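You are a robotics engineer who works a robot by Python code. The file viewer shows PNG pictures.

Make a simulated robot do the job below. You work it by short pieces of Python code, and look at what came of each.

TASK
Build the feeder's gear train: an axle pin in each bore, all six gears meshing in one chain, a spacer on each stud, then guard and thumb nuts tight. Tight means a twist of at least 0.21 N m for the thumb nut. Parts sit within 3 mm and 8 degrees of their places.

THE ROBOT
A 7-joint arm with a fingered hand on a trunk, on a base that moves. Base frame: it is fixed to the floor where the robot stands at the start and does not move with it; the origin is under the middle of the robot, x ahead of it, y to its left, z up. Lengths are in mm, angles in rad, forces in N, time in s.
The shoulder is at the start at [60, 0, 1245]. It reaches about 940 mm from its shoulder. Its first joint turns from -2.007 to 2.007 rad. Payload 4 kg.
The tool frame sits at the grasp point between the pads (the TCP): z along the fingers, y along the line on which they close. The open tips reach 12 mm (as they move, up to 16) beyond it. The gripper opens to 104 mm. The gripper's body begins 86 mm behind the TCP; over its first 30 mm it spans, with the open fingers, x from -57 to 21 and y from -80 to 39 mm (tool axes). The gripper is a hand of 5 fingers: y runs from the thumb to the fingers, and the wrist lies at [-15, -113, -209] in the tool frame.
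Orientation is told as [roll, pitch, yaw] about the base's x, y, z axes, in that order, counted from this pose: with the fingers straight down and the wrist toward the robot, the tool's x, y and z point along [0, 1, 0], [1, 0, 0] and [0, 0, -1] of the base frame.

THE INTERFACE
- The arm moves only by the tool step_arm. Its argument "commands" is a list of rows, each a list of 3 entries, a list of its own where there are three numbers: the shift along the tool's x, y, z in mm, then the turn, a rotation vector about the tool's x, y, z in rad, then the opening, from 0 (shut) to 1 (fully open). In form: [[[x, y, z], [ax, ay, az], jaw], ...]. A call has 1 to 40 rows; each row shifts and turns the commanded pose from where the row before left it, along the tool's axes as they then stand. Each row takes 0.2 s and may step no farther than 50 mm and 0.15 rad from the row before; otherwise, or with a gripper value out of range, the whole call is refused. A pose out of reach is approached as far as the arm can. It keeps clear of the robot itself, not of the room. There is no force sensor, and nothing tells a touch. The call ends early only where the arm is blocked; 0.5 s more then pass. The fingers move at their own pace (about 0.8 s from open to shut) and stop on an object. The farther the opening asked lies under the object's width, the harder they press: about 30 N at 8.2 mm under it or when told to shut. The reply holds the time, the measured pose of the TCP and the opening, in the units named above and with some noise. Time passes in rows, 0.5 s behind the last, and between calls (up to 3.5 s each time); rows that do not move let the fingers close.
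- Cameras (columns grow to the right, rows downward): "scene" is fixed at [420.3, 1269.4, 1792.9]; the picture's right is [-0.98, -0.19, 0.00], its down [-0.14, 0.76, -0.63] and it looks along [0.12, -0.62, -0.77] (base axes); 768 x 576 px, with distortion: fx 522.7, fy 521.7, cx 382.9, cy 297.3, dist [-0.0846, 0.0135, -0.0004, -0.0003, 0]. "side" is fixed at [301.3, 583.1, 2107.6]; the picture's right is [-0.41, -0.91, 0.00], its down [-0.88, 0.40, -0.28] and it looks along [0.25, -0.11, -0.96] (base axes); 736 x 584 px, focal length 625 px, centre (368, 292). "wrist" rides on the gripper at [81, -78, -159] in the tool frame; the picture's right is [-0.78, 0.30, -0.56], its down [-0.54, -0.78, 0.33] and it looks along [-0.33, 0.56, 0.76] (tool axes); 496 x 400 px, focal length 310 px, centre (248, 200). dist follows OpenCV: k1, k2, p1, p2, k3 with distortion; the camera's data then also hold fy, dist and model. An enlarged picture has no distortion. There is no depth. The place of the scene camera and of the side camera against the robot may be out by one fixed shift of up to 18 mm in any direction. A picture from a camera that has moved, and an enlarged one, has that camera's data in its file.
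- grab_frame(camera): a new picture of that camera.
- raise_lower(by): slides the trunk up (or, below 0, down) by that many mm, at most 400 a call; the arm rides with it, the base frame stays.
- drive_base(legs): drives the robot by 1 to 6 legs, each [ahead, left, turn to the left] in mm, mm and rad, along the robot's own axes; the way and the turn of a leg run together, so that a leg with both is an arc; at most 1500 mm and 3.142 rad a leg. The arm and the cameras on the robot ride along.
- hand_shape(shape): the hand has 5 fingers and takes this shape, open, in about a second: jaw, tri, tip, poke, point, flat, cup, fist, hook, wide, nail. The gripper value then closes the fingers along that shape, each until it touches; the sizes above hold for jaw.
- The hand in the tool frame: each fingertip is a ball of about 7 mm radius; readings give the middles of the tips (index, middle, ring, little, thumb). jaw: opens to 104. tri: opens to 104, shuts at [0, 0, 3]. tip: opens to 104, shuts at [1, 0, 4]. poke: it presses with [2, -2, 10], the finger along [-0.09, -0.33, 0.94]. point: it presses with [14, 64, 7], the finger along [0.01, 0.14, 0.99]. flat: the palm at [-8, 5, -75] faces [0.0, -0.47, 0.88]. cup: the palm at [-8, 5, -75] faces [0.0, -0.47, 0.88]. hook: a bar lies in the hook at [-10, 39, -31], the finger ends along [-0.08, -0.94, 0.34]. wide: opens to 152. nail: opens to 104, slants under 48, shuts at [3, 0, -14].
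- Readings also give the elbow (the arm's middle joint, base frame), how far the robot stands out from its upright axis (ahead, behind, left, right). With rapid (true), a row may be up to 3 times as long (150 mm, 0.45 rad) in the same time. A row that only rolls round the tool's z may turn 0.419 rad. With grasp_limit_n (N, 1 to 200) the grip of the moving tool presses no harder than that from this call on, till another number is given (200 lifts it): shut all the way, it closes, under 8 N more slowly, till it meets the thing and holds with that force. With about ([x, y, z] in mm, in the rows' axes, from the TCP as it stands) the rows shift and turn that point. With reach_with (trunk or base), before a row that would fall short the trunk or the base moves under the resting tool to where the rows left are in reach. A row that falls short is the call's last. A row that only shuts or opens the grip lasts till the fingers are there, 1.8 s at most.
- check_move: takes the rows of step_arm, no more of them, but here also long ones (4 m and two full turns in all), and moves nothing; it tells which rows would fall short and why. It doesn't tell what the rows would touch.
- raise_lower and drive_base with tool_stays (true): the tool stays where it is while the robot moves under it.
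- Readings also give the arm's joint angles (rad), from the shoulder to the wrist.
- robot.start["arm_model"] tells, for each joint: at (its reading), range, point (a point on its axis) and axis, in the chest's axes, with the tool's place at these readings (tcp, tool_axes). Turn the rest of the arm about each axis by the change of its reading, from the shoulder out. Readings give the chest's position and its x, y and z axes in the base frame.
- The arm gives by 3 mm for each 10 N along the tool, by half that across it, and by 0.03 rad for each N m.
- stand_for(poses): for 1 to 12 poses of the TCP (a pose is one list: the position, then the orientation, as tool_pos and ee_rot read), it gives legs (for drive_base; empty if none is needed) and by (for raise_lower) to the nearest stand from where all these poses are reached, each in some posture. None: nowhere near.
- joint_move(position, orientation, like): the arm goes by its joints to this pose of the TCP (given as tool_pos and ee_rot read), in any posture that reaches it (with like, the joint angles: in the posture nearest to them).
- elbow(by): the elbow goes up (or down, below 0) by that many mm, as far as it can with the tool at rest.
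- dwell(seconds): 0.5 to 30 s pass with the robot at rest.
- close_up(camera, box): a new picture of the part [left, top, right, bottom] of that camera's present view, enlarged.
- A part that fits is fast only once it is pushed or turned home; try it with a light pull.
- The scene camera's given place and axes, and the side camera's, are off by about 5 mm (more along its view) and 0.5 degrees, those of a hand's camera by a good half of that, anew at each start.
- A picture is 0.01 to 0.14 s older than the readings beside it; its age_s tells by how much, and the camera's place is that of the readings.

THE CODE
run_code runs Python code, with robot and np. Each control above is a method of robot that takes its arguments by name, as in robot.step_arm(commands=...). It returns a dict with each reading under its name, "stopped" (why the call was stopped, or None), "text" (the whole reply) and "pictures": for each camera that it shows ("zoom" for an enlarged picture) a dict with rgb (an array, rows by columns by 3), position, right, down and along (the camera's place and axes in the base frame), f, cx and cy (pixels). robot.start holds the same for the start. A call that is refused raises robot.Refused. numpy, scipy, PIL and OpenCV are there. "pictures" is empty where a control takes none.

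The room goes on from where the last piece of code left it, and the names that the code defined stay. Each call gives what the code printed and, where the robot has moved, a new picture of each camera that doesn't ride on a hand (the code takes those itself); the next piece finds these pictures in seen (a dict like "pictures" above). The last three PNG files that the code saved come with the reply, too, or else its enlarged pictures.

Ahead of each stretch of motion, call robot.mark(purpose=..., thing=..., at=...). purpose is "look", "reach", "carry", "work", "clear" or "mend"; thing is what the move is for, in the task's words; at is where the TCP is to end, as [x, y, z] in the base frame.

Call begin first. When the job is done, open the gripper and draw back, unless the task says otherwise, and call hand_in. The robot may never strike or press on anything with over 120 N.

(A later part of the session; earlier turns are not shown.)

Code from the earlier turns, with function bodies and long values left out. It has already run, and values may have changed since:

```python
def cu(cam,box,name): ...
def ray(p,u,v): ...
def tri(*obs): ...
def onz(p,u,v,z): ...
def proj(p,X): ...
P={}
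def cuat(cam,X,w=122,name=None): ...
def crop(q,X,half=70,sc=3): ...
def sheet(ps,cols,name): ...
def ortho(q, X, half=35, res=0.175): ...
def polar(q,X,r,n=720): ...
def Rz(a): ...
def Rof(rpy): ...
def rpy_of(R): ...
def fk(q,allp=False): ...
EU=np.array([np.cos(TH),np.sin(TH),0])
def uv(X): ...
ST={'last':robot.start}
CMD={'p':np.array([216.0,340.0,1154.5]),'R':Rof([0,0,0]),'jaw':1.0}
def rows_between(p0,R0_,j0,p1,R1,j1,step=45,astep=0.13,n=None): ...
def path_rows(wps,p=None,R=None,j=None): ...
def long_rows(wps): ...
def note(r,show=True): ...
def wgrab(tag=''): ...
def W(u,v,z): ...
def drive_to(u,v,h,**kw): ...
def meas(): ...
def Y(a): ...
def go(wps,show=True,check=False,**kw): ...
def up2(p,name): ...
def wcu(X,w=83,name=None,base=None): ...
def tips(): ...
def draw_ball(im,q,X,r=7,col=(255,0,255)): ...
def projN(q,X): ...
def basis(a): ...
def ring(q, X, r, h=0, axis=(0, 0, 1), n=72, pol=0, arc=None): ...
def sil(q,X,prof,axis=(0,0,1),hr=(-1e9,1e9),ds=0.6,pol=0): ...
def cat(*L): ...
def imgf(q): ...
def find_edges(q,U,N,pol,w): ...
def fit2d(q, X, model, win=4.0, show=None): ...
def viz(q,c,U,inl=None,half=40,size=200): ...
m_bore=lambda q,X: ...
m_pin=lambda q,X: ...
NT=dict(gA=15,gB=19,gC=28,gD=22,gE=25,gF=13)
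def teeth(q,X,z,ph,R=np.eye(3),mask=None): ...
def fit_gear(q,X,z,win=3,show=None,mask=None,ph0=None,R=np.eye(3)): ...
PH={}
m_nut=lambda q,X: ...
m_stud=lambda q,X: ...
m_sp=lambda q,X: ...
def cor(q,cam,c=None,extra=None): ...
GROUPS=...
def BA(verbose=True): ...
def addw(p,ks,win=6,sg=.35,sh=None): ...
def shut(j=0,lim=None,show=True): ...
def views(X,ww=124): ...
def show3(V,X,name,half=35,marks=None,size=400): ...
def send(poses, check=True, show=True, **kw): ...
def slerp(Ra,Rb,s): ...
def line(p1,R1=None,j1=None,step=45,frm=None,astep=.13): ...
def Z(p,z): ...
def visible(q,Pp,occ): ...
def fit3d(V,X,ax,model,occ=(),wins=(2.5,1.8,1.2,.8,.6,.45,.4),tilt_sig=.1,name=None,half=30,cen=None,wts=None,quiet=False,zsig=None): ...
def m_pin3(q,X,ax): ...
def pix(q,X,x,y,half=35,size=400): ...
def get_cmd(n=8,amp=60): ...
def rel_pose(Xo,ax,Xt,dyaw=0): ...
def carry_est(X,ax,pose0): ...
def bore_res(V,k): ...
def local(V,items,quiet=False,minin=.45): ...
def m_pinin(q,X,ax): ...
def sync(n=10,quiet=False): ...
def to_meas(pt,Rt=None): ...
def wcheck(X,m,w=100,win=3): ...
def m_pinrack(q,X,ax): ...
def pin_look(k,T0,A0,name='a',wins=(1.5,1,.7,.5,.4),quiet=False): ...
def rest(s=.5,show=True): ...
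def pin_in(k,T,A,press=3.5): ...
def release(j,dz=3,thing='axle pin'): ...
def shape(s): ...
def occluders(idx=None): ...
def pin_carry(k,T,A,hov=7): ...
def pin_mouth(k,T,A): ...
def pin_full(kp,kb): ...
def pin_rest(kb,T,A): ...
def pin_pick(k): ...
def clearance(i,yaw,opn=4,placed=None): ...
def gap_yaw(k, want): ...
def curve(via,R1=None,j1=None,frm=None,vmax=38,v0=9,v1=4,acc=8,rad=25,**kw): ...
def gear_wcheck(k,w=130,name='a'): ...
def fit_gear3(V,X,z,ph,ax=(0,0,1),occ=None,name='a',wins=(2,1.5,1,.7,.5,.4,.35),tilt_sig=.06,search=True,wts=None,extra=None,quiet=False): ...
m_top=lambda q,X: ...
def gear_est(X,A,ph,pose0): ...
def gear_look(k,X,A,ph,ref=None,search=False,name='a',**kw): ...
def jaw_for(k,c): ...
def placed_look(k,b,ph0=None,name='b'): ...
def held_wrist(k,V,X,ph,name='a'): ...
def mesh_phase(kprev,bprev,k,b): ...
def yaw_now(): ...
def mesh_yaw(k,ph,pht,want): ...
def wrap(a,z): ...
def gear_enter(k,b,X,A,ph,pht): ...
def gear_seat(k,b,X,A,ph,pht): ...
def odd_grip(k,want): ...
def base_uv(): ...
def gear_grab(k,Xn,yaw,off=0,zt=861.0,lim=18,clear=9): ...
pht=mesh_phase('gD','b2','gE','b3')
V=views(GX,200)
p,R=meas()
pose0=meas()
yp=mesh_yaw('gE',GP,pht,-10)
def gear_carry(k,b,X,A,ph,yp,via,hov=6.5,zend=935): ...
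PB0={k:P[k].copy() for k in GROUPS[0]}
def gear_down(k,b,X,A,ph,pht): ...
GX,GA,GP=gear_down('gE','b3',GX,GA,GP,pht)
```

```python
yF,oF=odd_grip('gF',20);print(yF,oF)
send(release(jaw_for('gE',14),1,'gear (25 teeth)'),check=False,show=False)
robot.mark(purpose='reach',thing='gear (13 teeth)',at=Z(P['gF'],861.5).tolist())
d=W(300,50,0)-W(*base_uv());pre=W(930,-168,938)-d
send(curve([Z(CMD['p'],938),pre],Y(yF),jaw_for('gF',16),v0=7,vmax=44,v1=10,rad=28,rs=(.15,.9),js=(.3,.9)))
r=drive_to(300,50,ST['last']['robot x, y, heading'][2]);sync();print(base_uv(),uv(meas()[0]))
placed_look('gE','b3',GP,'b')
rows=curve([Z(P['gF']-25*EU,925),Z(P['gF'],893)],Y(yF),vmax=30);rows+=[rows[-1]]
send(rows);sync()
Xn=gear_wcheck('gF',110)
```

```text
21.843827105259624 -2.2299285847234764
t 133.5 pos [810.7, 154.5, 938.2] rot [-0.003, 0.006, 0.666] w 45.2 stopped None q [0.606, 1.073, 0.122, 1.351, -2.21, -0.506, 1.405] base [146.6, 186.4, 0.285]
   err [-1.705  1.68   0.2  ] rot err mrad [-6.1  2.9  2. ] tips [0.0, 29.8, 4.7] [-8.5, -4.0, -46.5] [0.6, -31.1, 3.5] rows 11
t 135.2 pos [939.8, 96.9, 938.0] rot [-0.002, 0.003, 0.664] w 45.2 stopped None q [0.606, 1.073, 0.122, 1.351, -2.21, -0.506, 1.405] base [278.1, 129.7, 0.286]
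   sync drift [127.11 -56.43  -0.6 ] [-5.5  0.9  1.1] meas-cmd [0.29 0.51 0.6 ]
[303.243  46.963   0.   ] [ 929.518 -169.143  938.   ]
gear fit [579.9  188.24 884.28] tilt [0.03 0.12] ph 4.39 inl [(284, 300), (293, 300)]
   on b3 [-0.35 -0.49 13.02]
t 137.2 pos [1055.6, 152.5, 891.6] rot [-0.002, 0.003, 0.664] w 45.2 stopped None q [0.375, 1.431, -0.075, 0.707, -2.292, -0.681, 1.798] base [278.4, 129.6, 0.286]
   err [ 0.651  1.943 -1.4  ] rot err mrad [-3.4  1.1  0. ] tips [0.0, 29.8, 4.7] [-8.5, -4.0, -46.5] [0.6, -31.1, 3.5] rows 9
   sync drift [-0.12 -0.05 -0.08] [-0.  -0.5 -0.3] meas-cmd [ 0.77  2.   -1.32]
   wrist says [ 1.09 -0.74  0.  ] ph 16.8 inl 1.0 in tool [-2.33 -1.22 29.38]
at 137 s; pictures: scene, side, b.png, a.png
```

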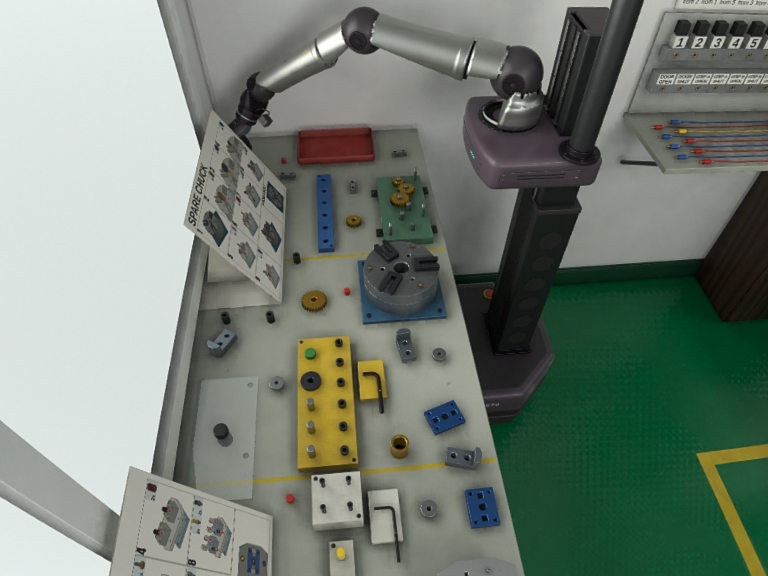

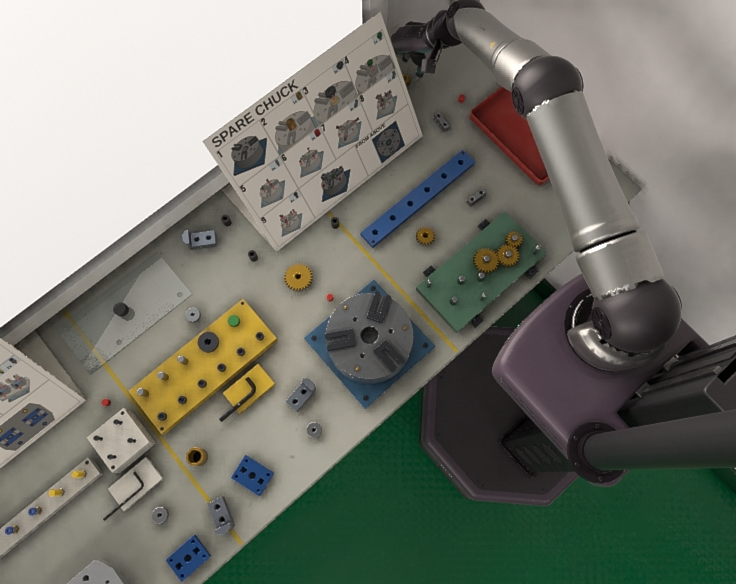

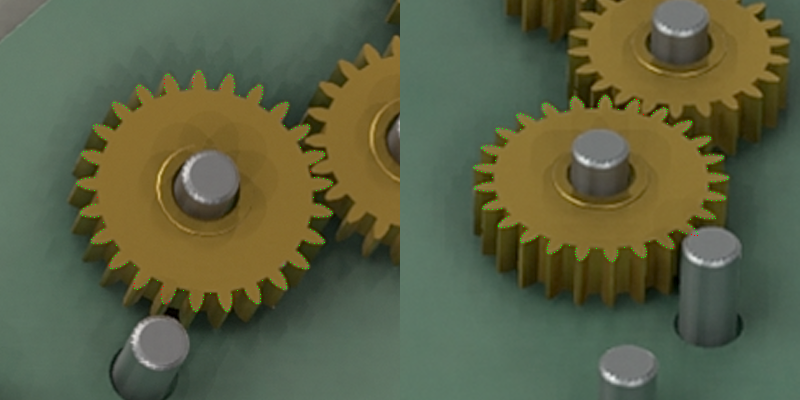

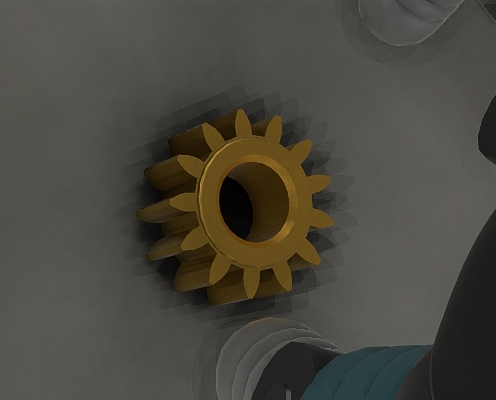

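```python
V=gear_grab('gF',Xn,yF,oF,zt=861.8,clear=10)
def tipgap(): t=ST['last']['fingertips'];return np.linalg.norm(np.array(t[0])-t[4])
print(tipgap())
GX,GA,GP=held_wrist('gF',V,Xn,PH['gF'])
pht=mesh_phase('gE','b3','gF','b4');yp=mesh_yaw('gF',GP,pht,20);print(np.degrees(pht),yp,clearance(3,yp))
```

```text
t 138.8 pos [1056.5, 145.7, 862.8] rot [-0.003, 0.001, 0.664] w 39.6 stopped None q [0.382, 1.513, -0.08, 0.634, -2.274, -0.677, 1.782] base [278.4, 129.6, 0.286]
   err [-0.603 -1.56   0.471] rot err mrad [-3.  -1.1  0. ] tips [-0.2, 26.0, 4.6] [-8.5, -4.0, -46.5] [0.5, -27.4, 2.2] rows 6
   aim in tool [1.3  2.17 0.57]
t 140.4 pos [1057.2, 147.6, 862.5] rot [-0.003, 0.003, 0.663] w 20.5 stopped None q [0.38, 1.515, -0.082, 0.628, -2.276, -0.679, 1.785] base [278.4, 129.6, 0.286]
   tips [0.0, 17.5, 4.0] [-8.0, -3.8, -53.3] [0.3, -19.0, 3.2]
36.509998630512165
   held: in tool [ 0.05 -1.37  0.28] ph 18.7 0.96
3.78741245548441 6.91154068818034 (np.float64(1.4151145175140876), 'g3')
at 140 s; pictures: scene, side, a.png
```

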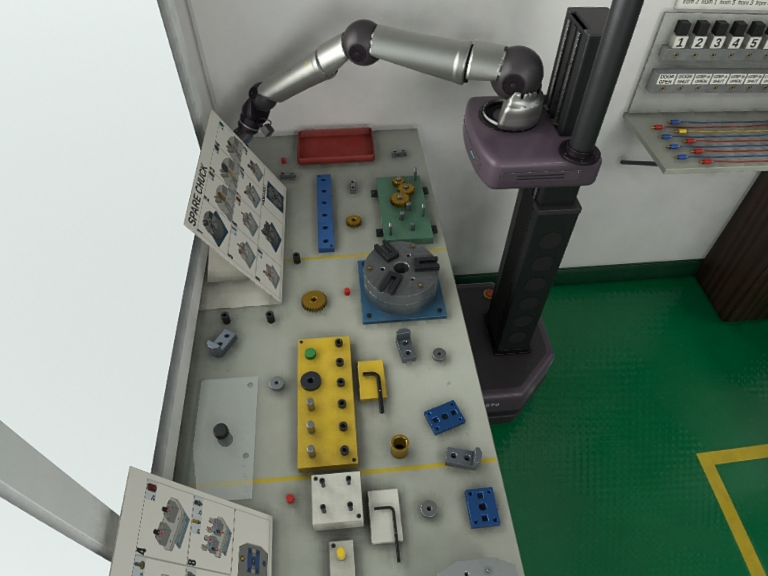

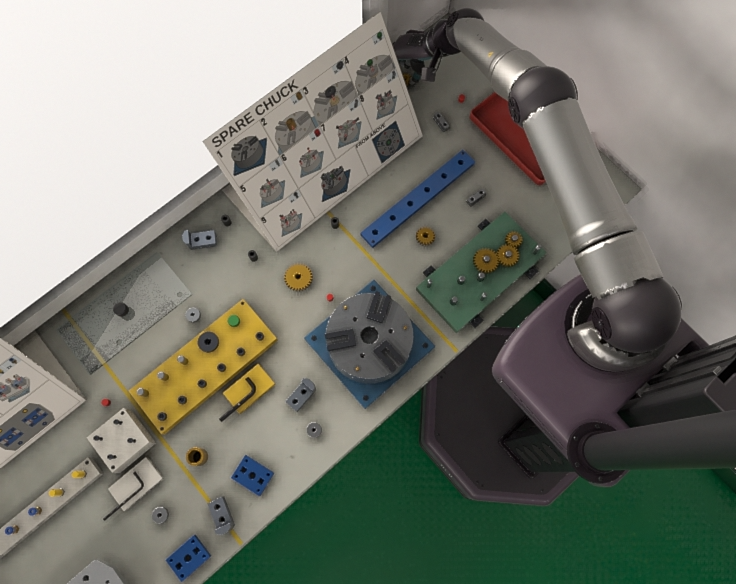

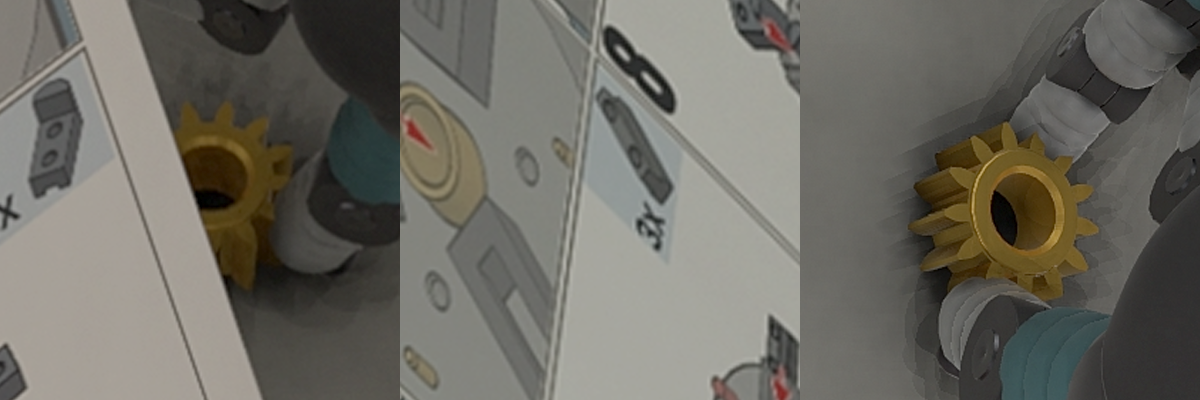

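```python
robot.mark(purpose='carry',thing='gear (13 teeth)',at=Z(P['b4'],884).tolist())
pose0=meas();yp=mesh_yaw('gF',GP,pht,30)-1;print(yp)
send(curve([Z(CMD['p'],935),W(810,-165,942)],Y(28),v0=5,vmax=44,v1=10,rad=28,rs=(.5,1)))
r=drive_to(230,255,ST['last']['robot x, y, heading'][2]);sync();print(base_uv(),uv(meas()[0]))
GX,GA,GP=gear_est(GX,GA,GP,pose0)
GX,GA,GP=gear_carry('gF','b4',GX,GA,GP,yp,[]);print('phase error deg',np.degrees(wrap(GP-pht,13)))
```

```text
33.60384838048803
t 143.3 pos [824.0, 67.0, 942.2] rot [0.001, -0.001, 0.772] w 19.8 stopped None q [0.876, 0.934, 0.269, 1.717, -2.147, -0.471, 1.019] base [278.4, 129.6, 0.286]
   err [ 0.129 -0.534  0.2  ] rot err mrad [ 1.4 -0.   0.6] tips [0.1, 17.1, 4.3] [-8.3, -2.1, -58.9] [1.3, -17.8, 3.3] rows 12
t 145.4 pos [698.9, 238.3, 940.8] rot [0.002, -0.003, 0.764] w 19.8 stopped None q [0.874, 0.934, 0.267, 1.716, -2.147, -0.473, 1.021] base [153.6, 302.1, 0.277]
   sync drift [-125.42  169.57   -0.25] [ 3.6 -1.4 -7.2] meas-cmd [ 0.45  1.2  -0.95]
[231.784 247.252   0.   ] [737.633  33.851 940.8  ]
t 147.6 pos [552.9, 217.0, 913.9] rot [0.001, 0.005, 0.869] w 19.8 stopped None q [1.236, 0.929, 0.379, 2.053, -2.107, -0.398, 0.55] base [153.5, 302.2, 0.277]
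   err [-0.433  1.127  0.061] rot err mrad [-3.2  4.  -0.2] tips [0.1, 17.1, 4.3] [-8.3, -2.1, -58.9] [1.3, -17.8, 3.3] rows 10
   sync drift [-0.21 -0.13  0.08] [-1.1 -0.9 -0.5] meas-cmd [-0.23  1.26 -0.02]
   wrist shift [-0.06  0.83] 0.89
gear fit [551.09 218.06 913.73] tilt [-0.47  1.67] ph 0.69 inl [(99, 122), (96, 124), (87, 100)]
   bottom - pin top [-1.21  2.81  6.67]
phase error deg -3.0965341557698314
at 148 s; pictures: scene, side, a.png
```

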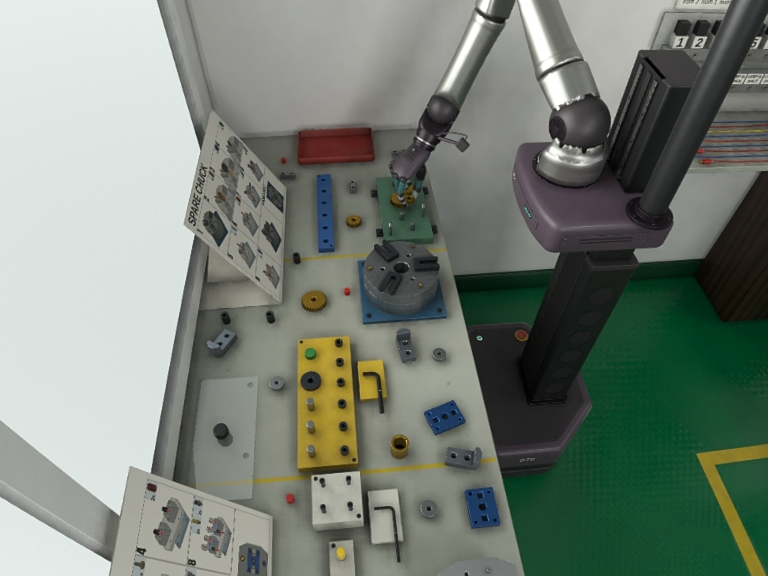

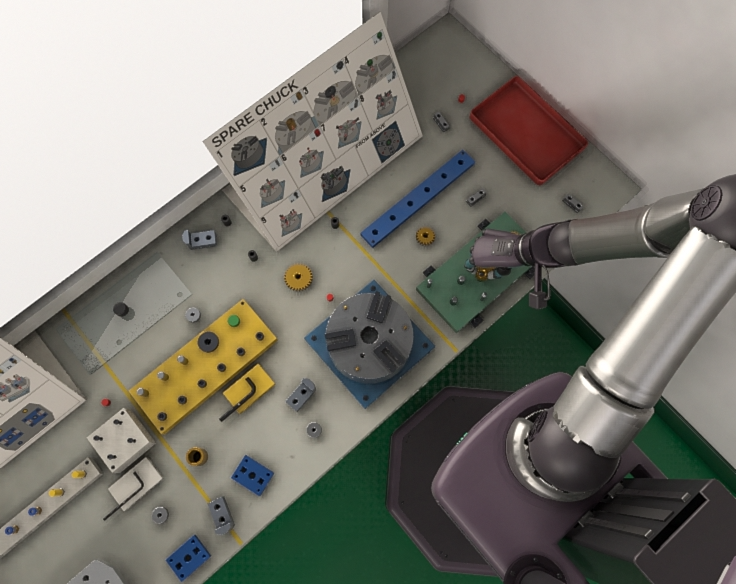

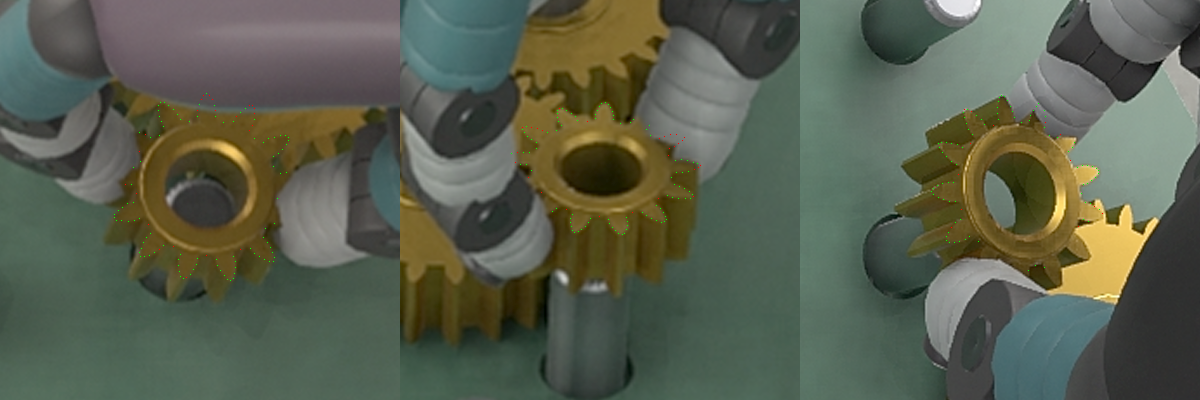

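```python
GX,GA,GP=gear_down('gF','b4',GX,GA,GP,pht-np.radians(.8));print(yaw_now())
```

```text
t 149.0 pos [554.8, 212.7, 901.1] rot [0.025, -0.013, 0.903] w 19.8 stopped None q [1.204, 0.976, 0.333, 1.993, -2.152, -0.463, 0.567] base [153.4, 302.3, 0.277]
   err [ 0.378 -0.293  1.488] rot err mrad [-2.7  2.8 -5.9] tips [0.1, 17.1, 4.3] [-8.3, -2.1, -58.9] [-0.2, -18.2, 2.8] rows 6
   wrist shift [ 1.91 -0.93] 0.8
gear fit [554.17 213.94 899.49] tilt [2.06 0.58] ph 4.51 inl [(71, 117), (83, 116), (81, 111)]
   bottom - bore [ 1.28 -1.06 15.03] phase err 1.53
Traceback (most recent call last):
  File "code72", line 2, in <module>
    GX,GA,GP=gear_down('gF','b4',GX,GA,GP,pht-np.radians(.8));print(yaw_now())
             ~~~~~~~~~^^^^^^^^^^^^^^^^^^^^^^^^^^^^^^^^^^^^^^^
  File "code68", line 6, in gear_down
    assert (X-P[b])[2]<31 and np.linalg.norm((X-P[b])[:2])<1.6
           ^^^^^^^^^^^^^^^^^^^^^^^^^^^^^^^^^^^^^^^^^^^^^^^^^^^
AssertionError
at 149 s; pictures: scene, side, b.png
```

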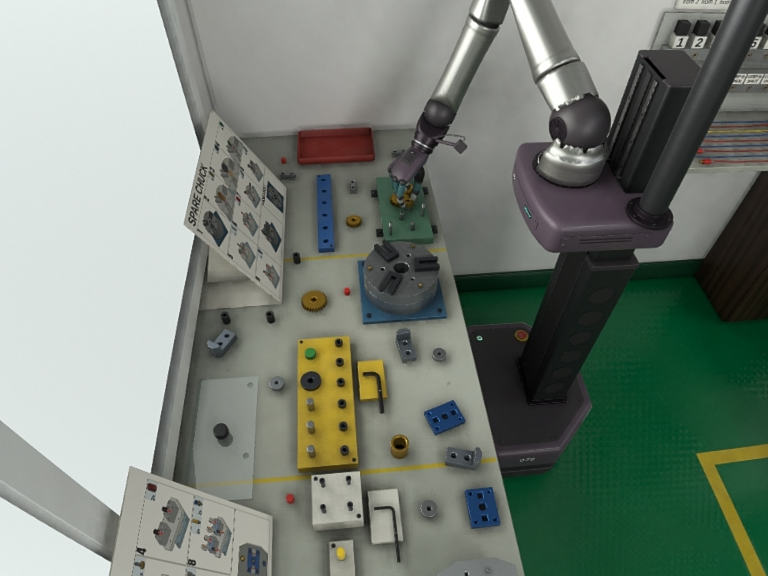

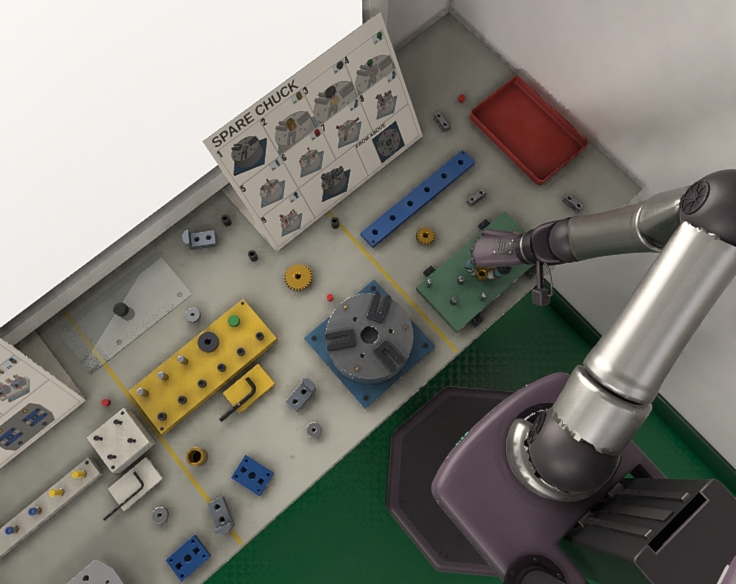

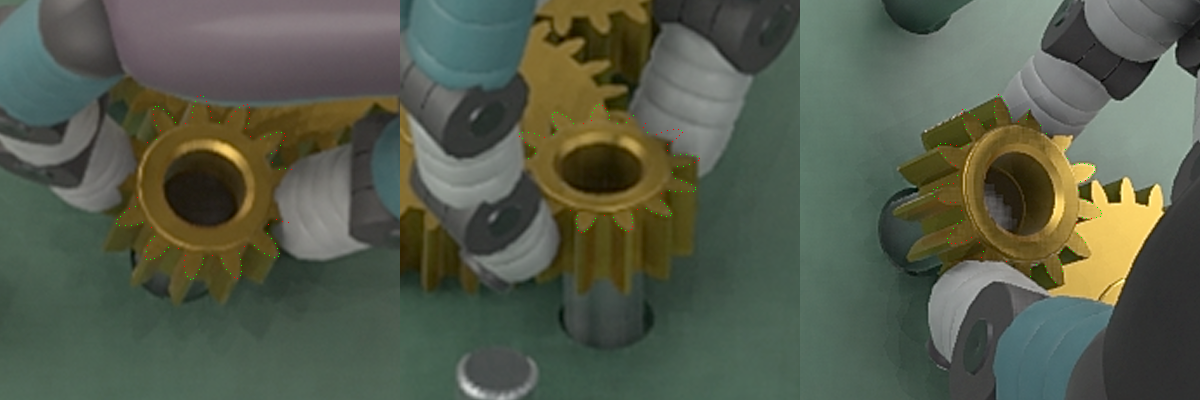

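```python
GX=np.array([554.17,213.94,899.49]);GA=np.array([0,0,1.]);GP=np.radians(4.5)
pose0=meas();c=CMD['p']+[-1.3,.9,0];R1=CMD['R'];h0=15.0
send([(c-[0,0,h0-h],R1,0) for h in (14.5,12.5,9.5,5,1,-1.5)])
GX,GA,GP=gear_look('gF',*gear_est(GX,GA,GP,pose0),search=True);print('top - bore',(GX-P['b4']).round(2),np.degrees(wrap(GP-pht,13)))
```

```text
t 150.6 pos [552.8, 215.5, 884.3] rot [0.024, -0.014, 0.903] w 19.9 stopped None q [1.215, 1.028, 0.339, 1.977, -2.133, -0.436, 0.52] base [153.5, 302.2, 0.277]
   err [-0.322  1.607  1.188] rot err mrad [-2.6  1.4 -5.9] tips [-0.1, 16.7, 4.1] [-8.3, -2.1, -58.9] [-0.7, -18.0, 2.3] rows 6
   wrist shift [-0.95 -0.62] 0.94
gear fit [552.25 214.84 884.58] tilt [0.12 0.2 ] ph 5.22 inl [(95, 120), (72, 117), (103, 110)]
top - bore [-0.17 -0.02 13.31] 1.4300996103860903
at 151 s; pictures: scene, side, a.png
```

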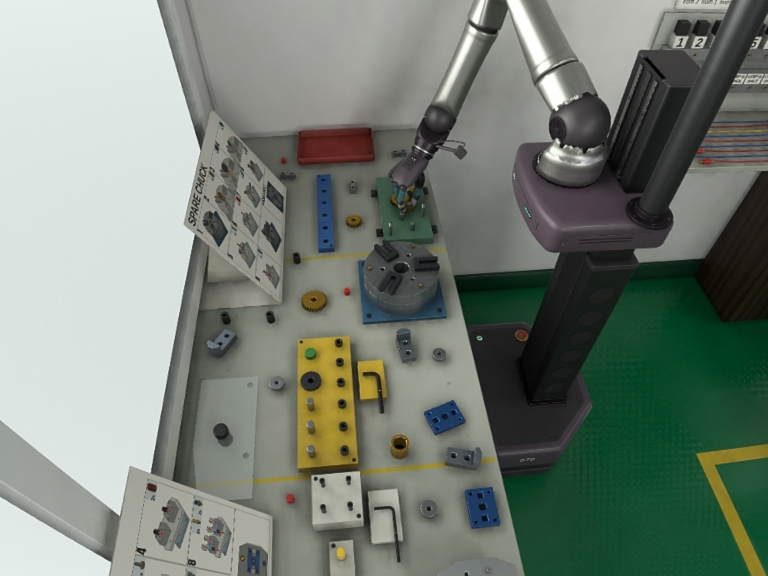

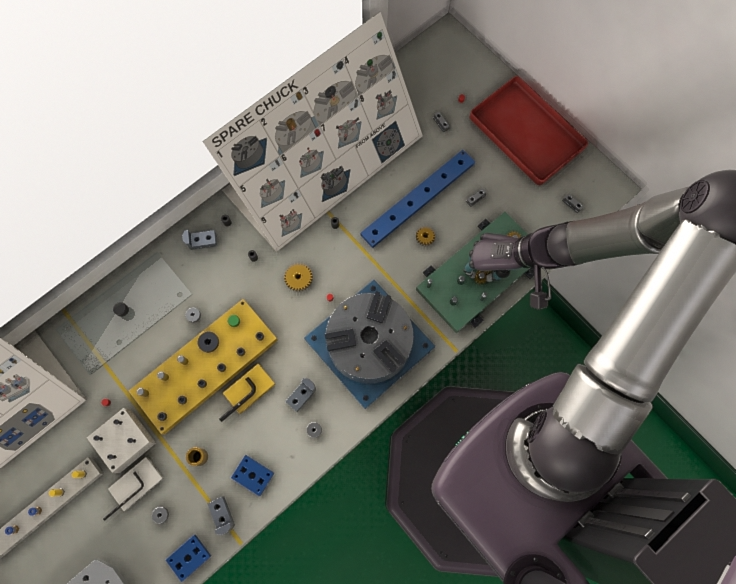

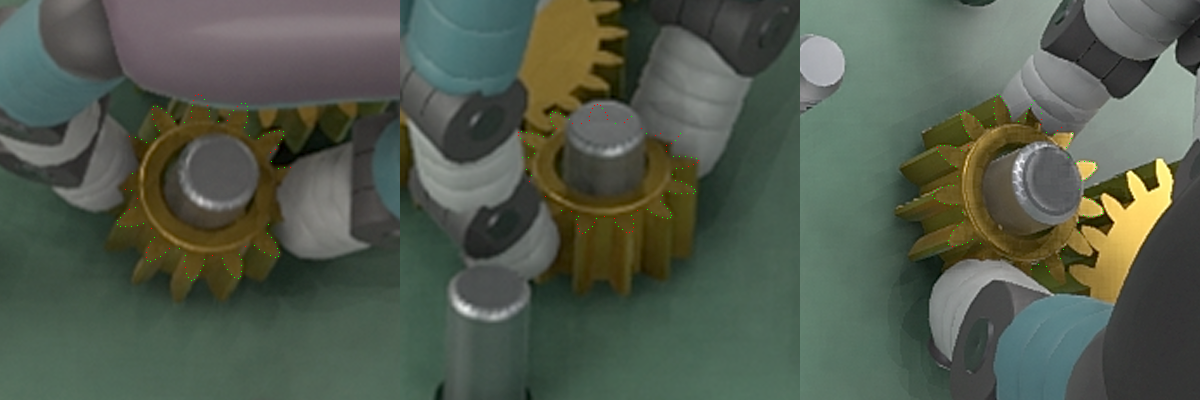

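```python
send(release(jaw_for('gF',4.5),1,'gear (13 teeth)'),check=False,show=False)
yC=gap_yaw('gC',20);print(yC)
robot.mark(purpose='reach',thing='gear (28 teeth)',at=Z(P['gC'],861.5).tolist())
rows=curve([Z(CMD['p'],945),W(770,190,950),Z(P['gC']-8*EU,935),Z(P['gC'],890)],Y(yC),jaw_for('gC',14),v0=6,vmax=44,rad=30,rs=(.2,.85),js=(.2,.7));rows+=[rows[-1]]
send(rows);sync()
placed_look('gF','b4',GP,'b')
Xn=gear_wcheck('gC',170)
```

```text
21.980850686446225
t 156.3 pos [714.8, 556.8, 890.7] rot [-0.001, -0.002, 0.672] w 75.1 stopped None q [0.604, 1.379, 0.939, 1.667, -2.161, 0.476, 1.152] base [153.5, 302.2, 0.277]
   err [0.259 1.43  0.7  ] rot err mrad [ 0.5 -2.2  5.6] tips [0.2, 43.9, 3.8] [-9.5, -3.8, -46.8] [0.1, -45.6, 3.3] rows 17
   sync drift [ 0.25 -0.01 -0.58] [-1.1 -0.7 -0.8] meas-cmd [0.01 1.44 1.28]
gear fit [552.26 215.02 884.33] tilt [0.14 0.46] ph 5.07 inl [(140, 156), (130, 156)]
   on b4 [-0.15  0.16 13.07]
   wrist says [-0.32 -0.35  0.  ] ph 5.9 inl 0.98 in tool [-1.01 -1.62 28.49]
at 156 s; pictures: scene, side, b.png, a.png
```

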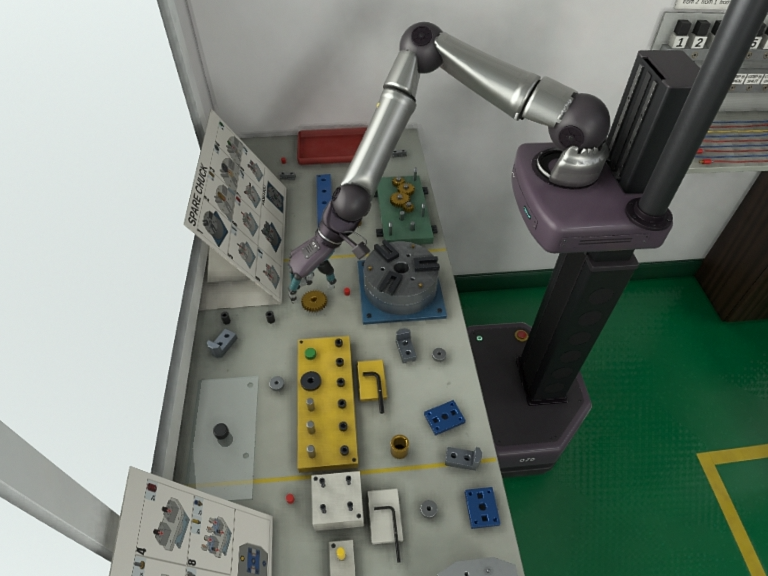

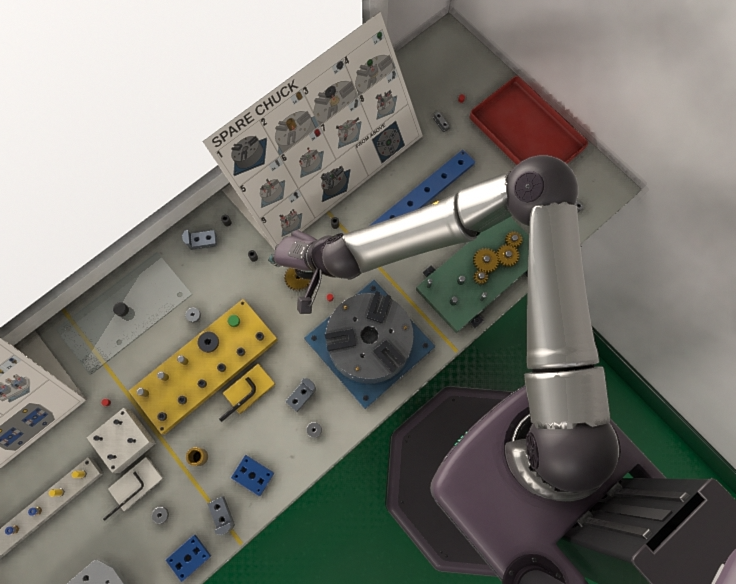

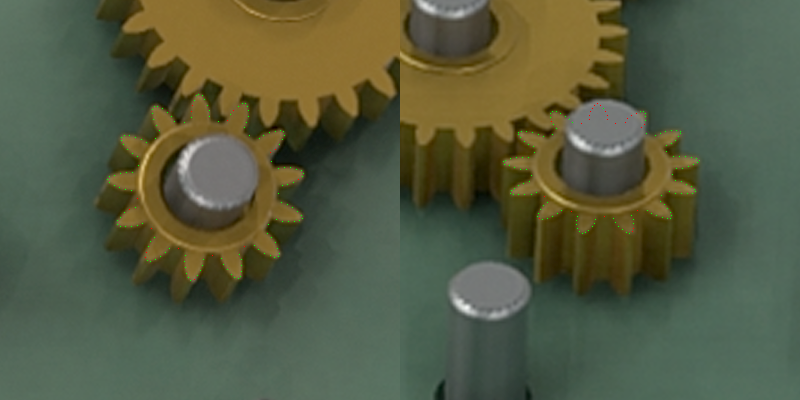

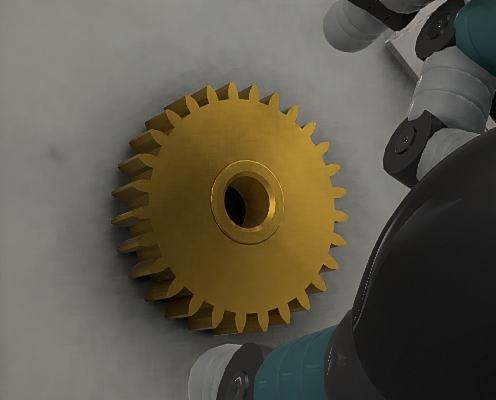

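```python
V=gear_grab('gC',Xn,yC,0,zt=861.6,lim=22,clear=10);print(tipgap())
if tipgap()>2*28+12: shut(0,22);V=views(Xn,180);print(tipgap())
GX,GA,GP=held_wrist('gC',V,Xn,PH['gC'])
pht=mesh_phase('gF','b4','gC','b5');yp=mesh_yaw('gC',GP,pht,-23);print(np.degrees(pht),yp,clearance(4,yp))
```

```text
t 157.9 pos [715.4, 553.7, 861.5] rot [-0.001, -0.002, 0.672] w 73.7 stopped None q [0.607, 1.454, 0.929, 1.635, -2.248, 0.478, 1.178] base [153.5, 302.3, 0.277]
   err [ 1.18  -0.74   0.413] rot err mrad [ 0.5 -2.2  5.6] tips [0.1, 42.7, 4.4] [-9.5, -3.8, -46.8] [-0.1, -42.2, 3.3] rows 5
   aim in tool [ 1.76 -0.1  -0.71]
t 158.9 pos [713.5, 554.5, 861.1] rot [0.0, -0.005, 0.673] w 47.6 stopped None q [0.609, 1.457, 0.932, 1.637, -2.258, 0.478, 1.183] base [153.5, 302.3, 0.277]
   tips [0.3, 33.5, 3.8] [-8.9, -3.9, -53.9] [-0.4, -33.4, 2.7]
66.91270432436579
   held: in tool [-1.83  1.58 -1.1 ] ph 6.5 0.82
10.670393618866019 -24.919421309287777 (np.float64(14.09826979239174), 'p6')
at 159 s; pictures: scene, side, a.png
```

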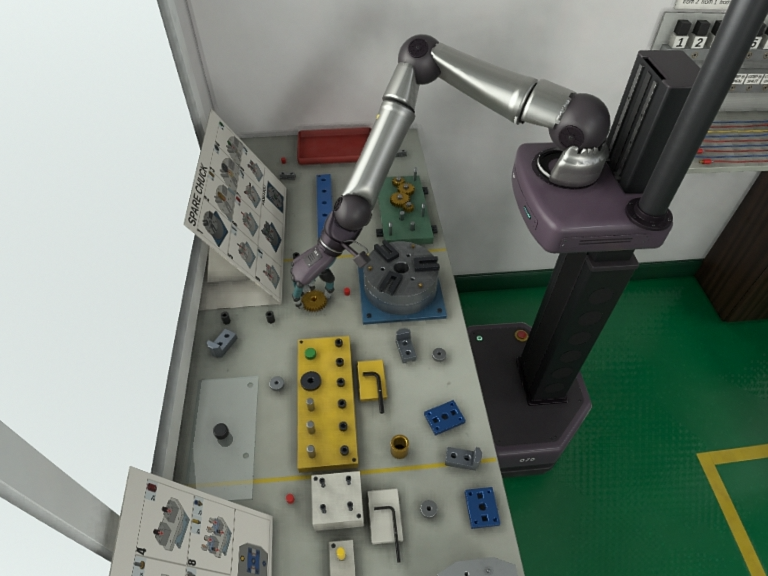

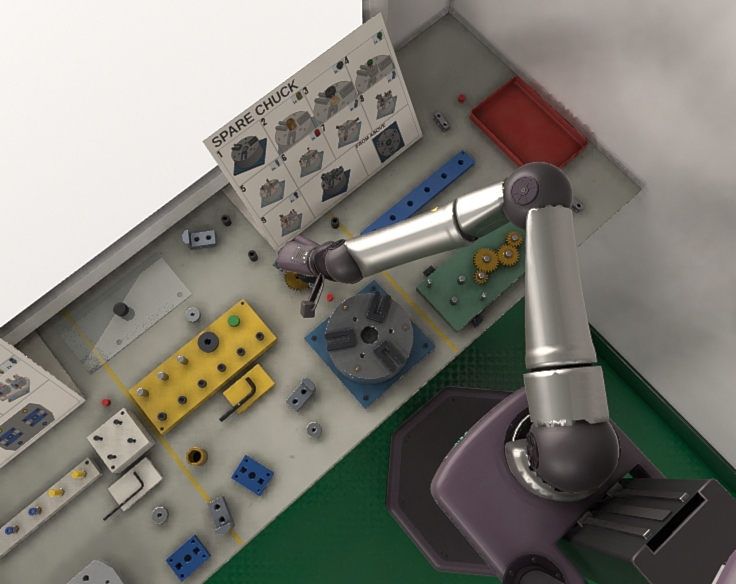

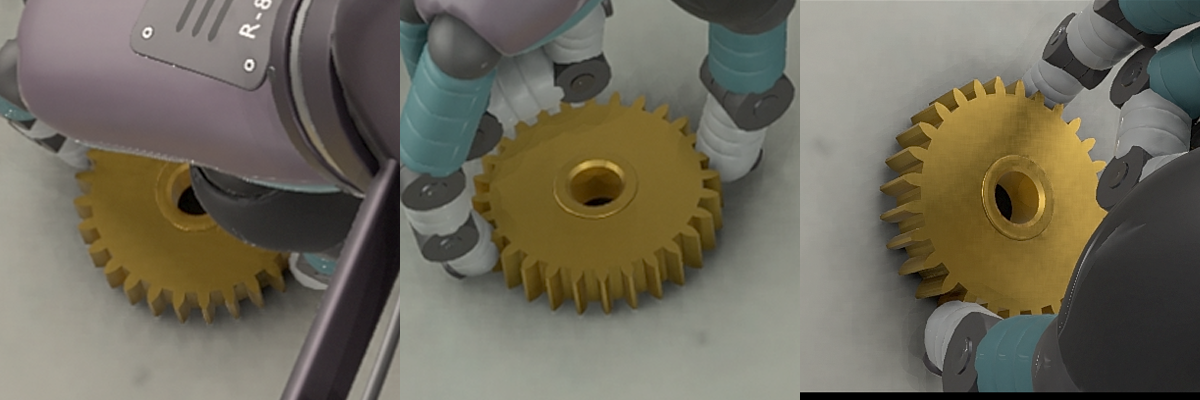

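```python
robot.mark(purpose='carry',thing='gear (28 teeth)',at=Z(P['b5'],884).tolist())
GX,GA,GP=gear_carry('gC','b5',GX,GA,GP,yp,[Z(CMD['p'],945),W(750,150,948)],zend=942);print('phase error deg',np.degrees(wrap(GP-pht,28)))
```

```text
t 162.5 pos [562.0, 255.8, 913.3] rot [0.001, 0.001, -0.147] w 46.7 stopped None q [1.466, 1.281, 0.902, 2.349, -2.683, 0.897, 1.841] base [153.5, 302.3, 0.277]
   err [ 0.019 -0.89   0.87 ] rot err mrad [1.1 0.8 5.2] tips [0.3, 33.5, 3.8] [-8.2, -2.7, -59.5] [-0.4, -33.4, 2.7] rows 17
   sync drift [ 0.09 -0.09  0.25] [0.4 1.8 0.1] meas-cmd [-0.07 -0.8   0.62]
   wrist shift [0.14 1.7 ] 0.82
gear fit [562.32 255.99 913.73] tilt [0.45 0.59] ph 10.87 inl [(142, 233), (266, 314), (211, 254)]
   bottom - pin top [-1.05  1.21  6.7 ]
phase error deg 0.20437594157386013
at 162 s; pictures: scene, side, a.png
```

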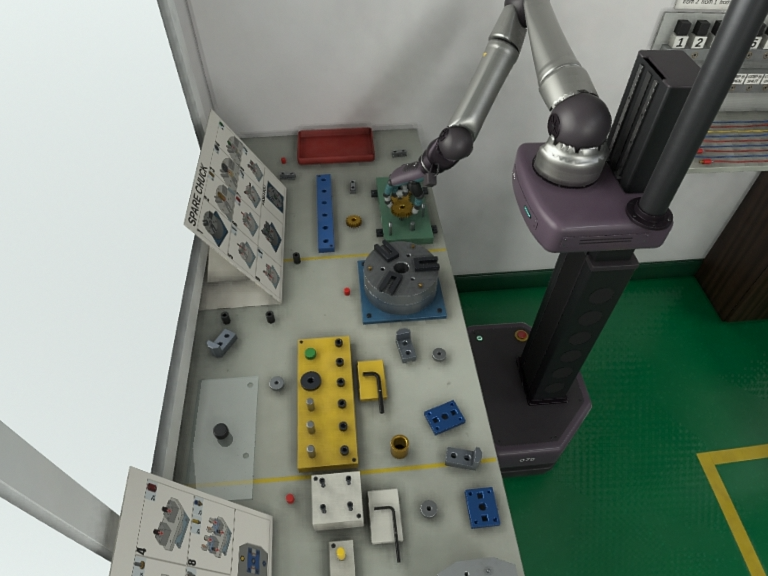

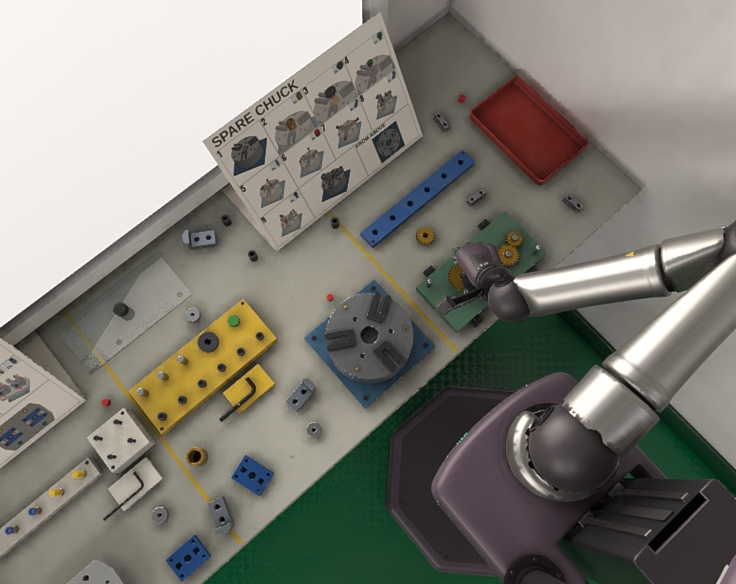

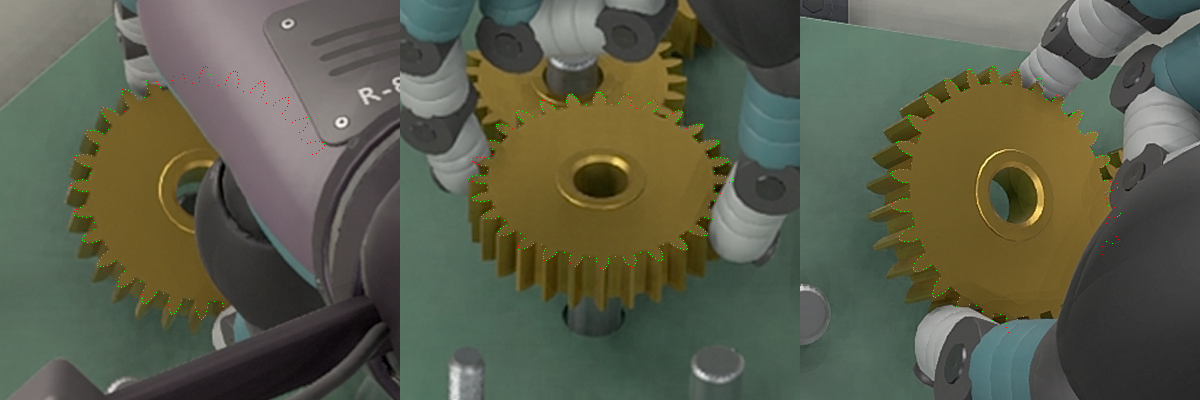

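```python
def gear_seat(k,b,X,A,ph,pht):
    pose0=meas();bt=X-13.2*A-P[b];h0=bt[2];dy=-wrap(ph-pht,NT[k]);dy=dy if abs(dy)*NT[k]>.3 else 0
    sh=-bt*[1,1,0] if np.linalg.norm(bt[:2])>.8 else np.zeros(3)
    p1,R1=rel_pose(X-13.2*A,np.array([0,0,1.]),X-13.2*A+.7*sh,dy)
    rows=([(p1,R1,0)] if dy else [])+[(p1-[0,0,h0-h],R1,0) for h in (12.5,9.5,5,1,-1.3)]
    send(rows)
    X,A,ph=gear_look(k,*gear_est(X,A,ph,pose0),name='a',search=True);print('   top - bore',(X-P[b]).round(2),'phase err',np.degrees(wrap(ph-pht,NT[k])).round(2));return X,A,ph
def gear_down(k,b,X,A,ph,pht):
    X,A,ph=gear_enter(k,b,X,A,ph,pht);ST['g']=(X,A,ph)
    assert (X-P[b])[2]<31 and np.linalg.norm((X-P[b])[:2])<2
    return gear_seat(k,b,X,A,ph,pht)
GX,GA,GP=gear_down('gC','b5',GX,GA,GP,pht)
```

```text
t 164.7 pos [562.9, 254.4, 899.4] rot [0.013, -0.002, -0.155] w 46.7 stopped None q [1.47, 1.335, 0.874, 2.32, -2.733, 0.901, 1.848] base [153.4, 302.3, 0.277]
   err [-0.092 -0.616  1.015] rot err mrad [2.1 3.2 0.7] tips [0.3, 33.5, 3.8] [-8.2, -2.7, -59.5] [-0.4, -33.4, 2.7] rows 6
   wrist shift [0.05 0.67] 0.8
gear fit [564.93 254.   898.87] tilt [0.32 0.19] ph 10.31 inl [(142, 226), (285, 312), (214, 266)]
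   bottom - bore [ 1.6  -0.69 14.44] phase err -0.36
t 166.0 pos [561.4, 255.6, 884.6] rot [0.013, -0.003, -0.157] w 46.7 stopped None q [1.466, 1.384, 0.845, 2.302, -2.784, 0.918, 1.855] base [153.5, 302.2, 0.277]
   err [-0.475  0.102  1.951] rot err mrad [ 1.9  2.2 -1.3] tips [0.3, 33.5, 3.8] [-8.2, -2.7, -59.5] [-0.4, -33.4, 2.7] rows 5
   wrist shift [0.34 0.89] 0.82
gear fit [563.24 254.78 884.52] tilt [-0.03  0.04] ph 10.37 inl [(143, 228), (283, 311), (213, 258)]
   top - bore [-0.02  0.14 13.28] phase err -0.3
at 166 s; pictures: scene, side, b.png, a.png
```

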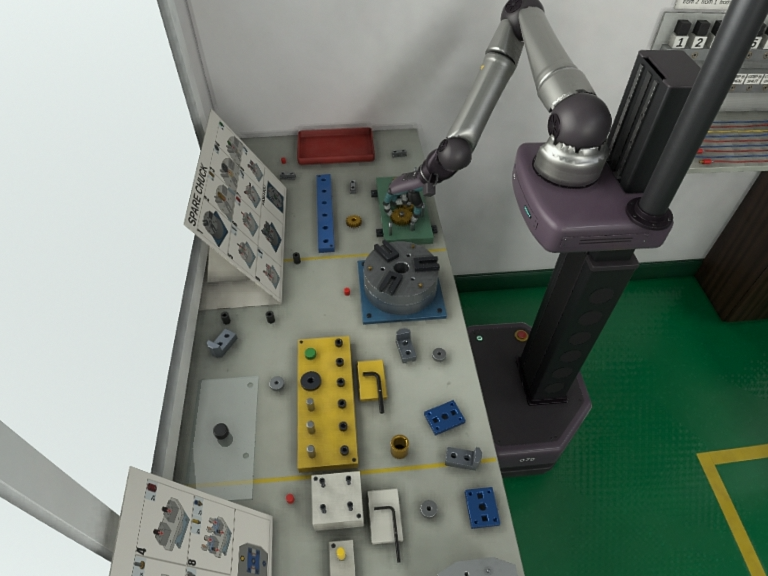

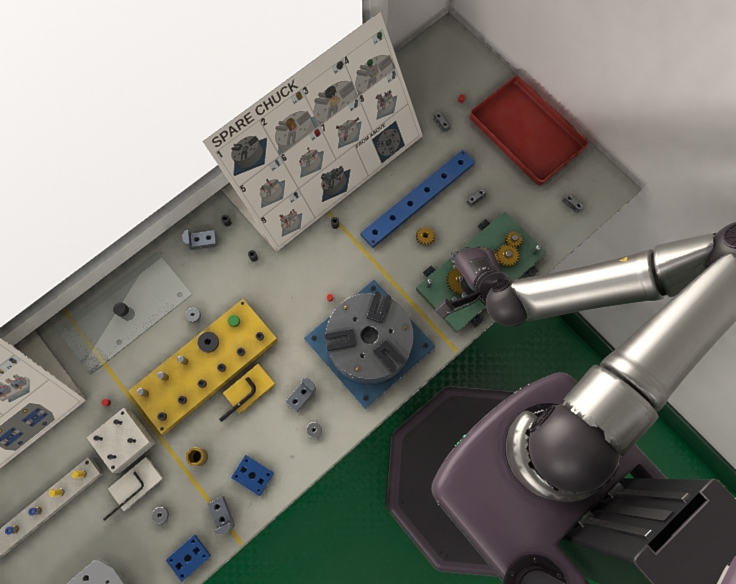

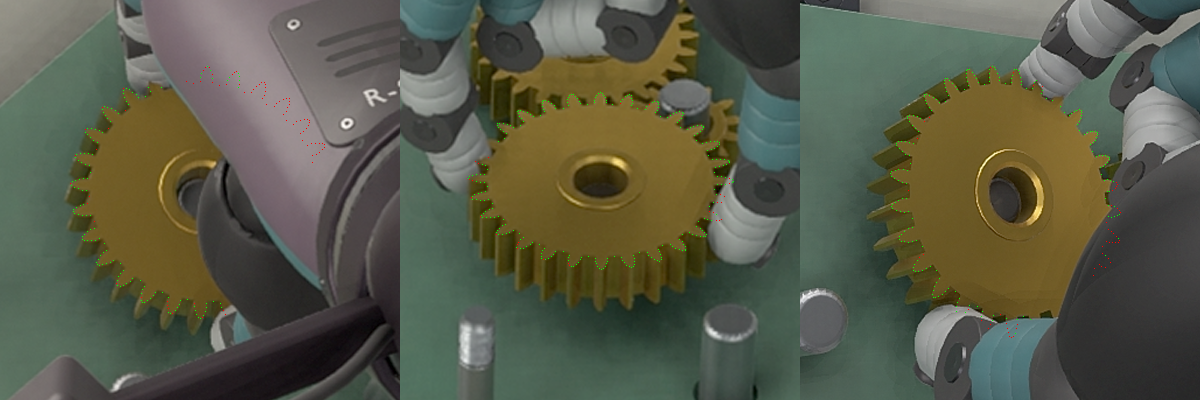

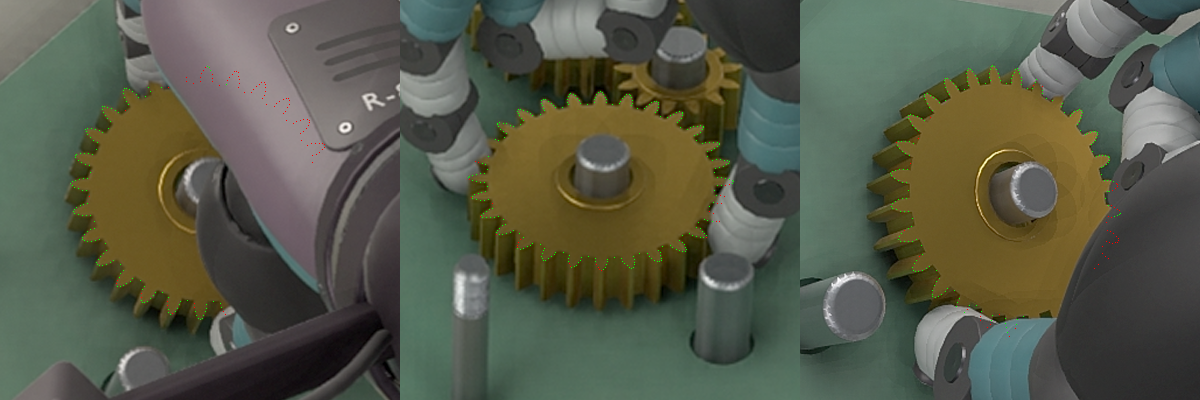

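```python
send(release(jaw_for('gC',8),1,'gear (28 teeth)'),check=False,show=False)
yB,oB=odd_grip('gB',22);print(yB,oB)
robot.mark(purpose='reach',thing='gear (19 teeth)',at=Z(P['gB'],861.5).tolist())
rows=curve([Z(CMD['p'],936),Z(P['gB'],936),Z(P['gB'],890)],Y(yB),jaw_for('gB',14),v0=6,vmax=40,rad=25,rs=(.18,.95),js=(.3,.7));rows+=[rows[-1]]
send(rows);sync()
placed_look('gC','b5',GP,'b')
Xn=gear_wcheck('gB',140)
```

```text
24.161275006343008 -2.023193964072142
t 170.8 pos [687.7, 273.7, 891.2] rot [0.007, 0.0, 0.704] w 56.0 stopped None q [1.063, 1.138, 0.588, 1.768, -2.435, -0.136, 1.175] base [153.4, 302.2, 0.277]
   err [-0.052  0.627  1.2  ] rot err mrad [ 5.3  4.5 -0.4] tips [-0.2, 33.9, 4.2] [-9.1, -4.2, -47.0] [-0.5, -35.9, 3.4] rows 12
   sync drift [ 0.49  0.52 -0.02] [-0.1 -0.3  0.6] meas-cmd [-0.54  0.11  1.22]
gear fit [563.1  254.82 884.53] tilt [0.06 0.06] ph 10.64 inl [(318, 336), (333, 336)]
   on b5 [-0.16  0.18 13.3 ]
   wrist says [ 0.7  -0.53  0.  ] ph 7.2 inl 0.97 in tool [-1.57 -0.18 29.01]
at 171 s; pictures: scene, side, b.png, a.png
```

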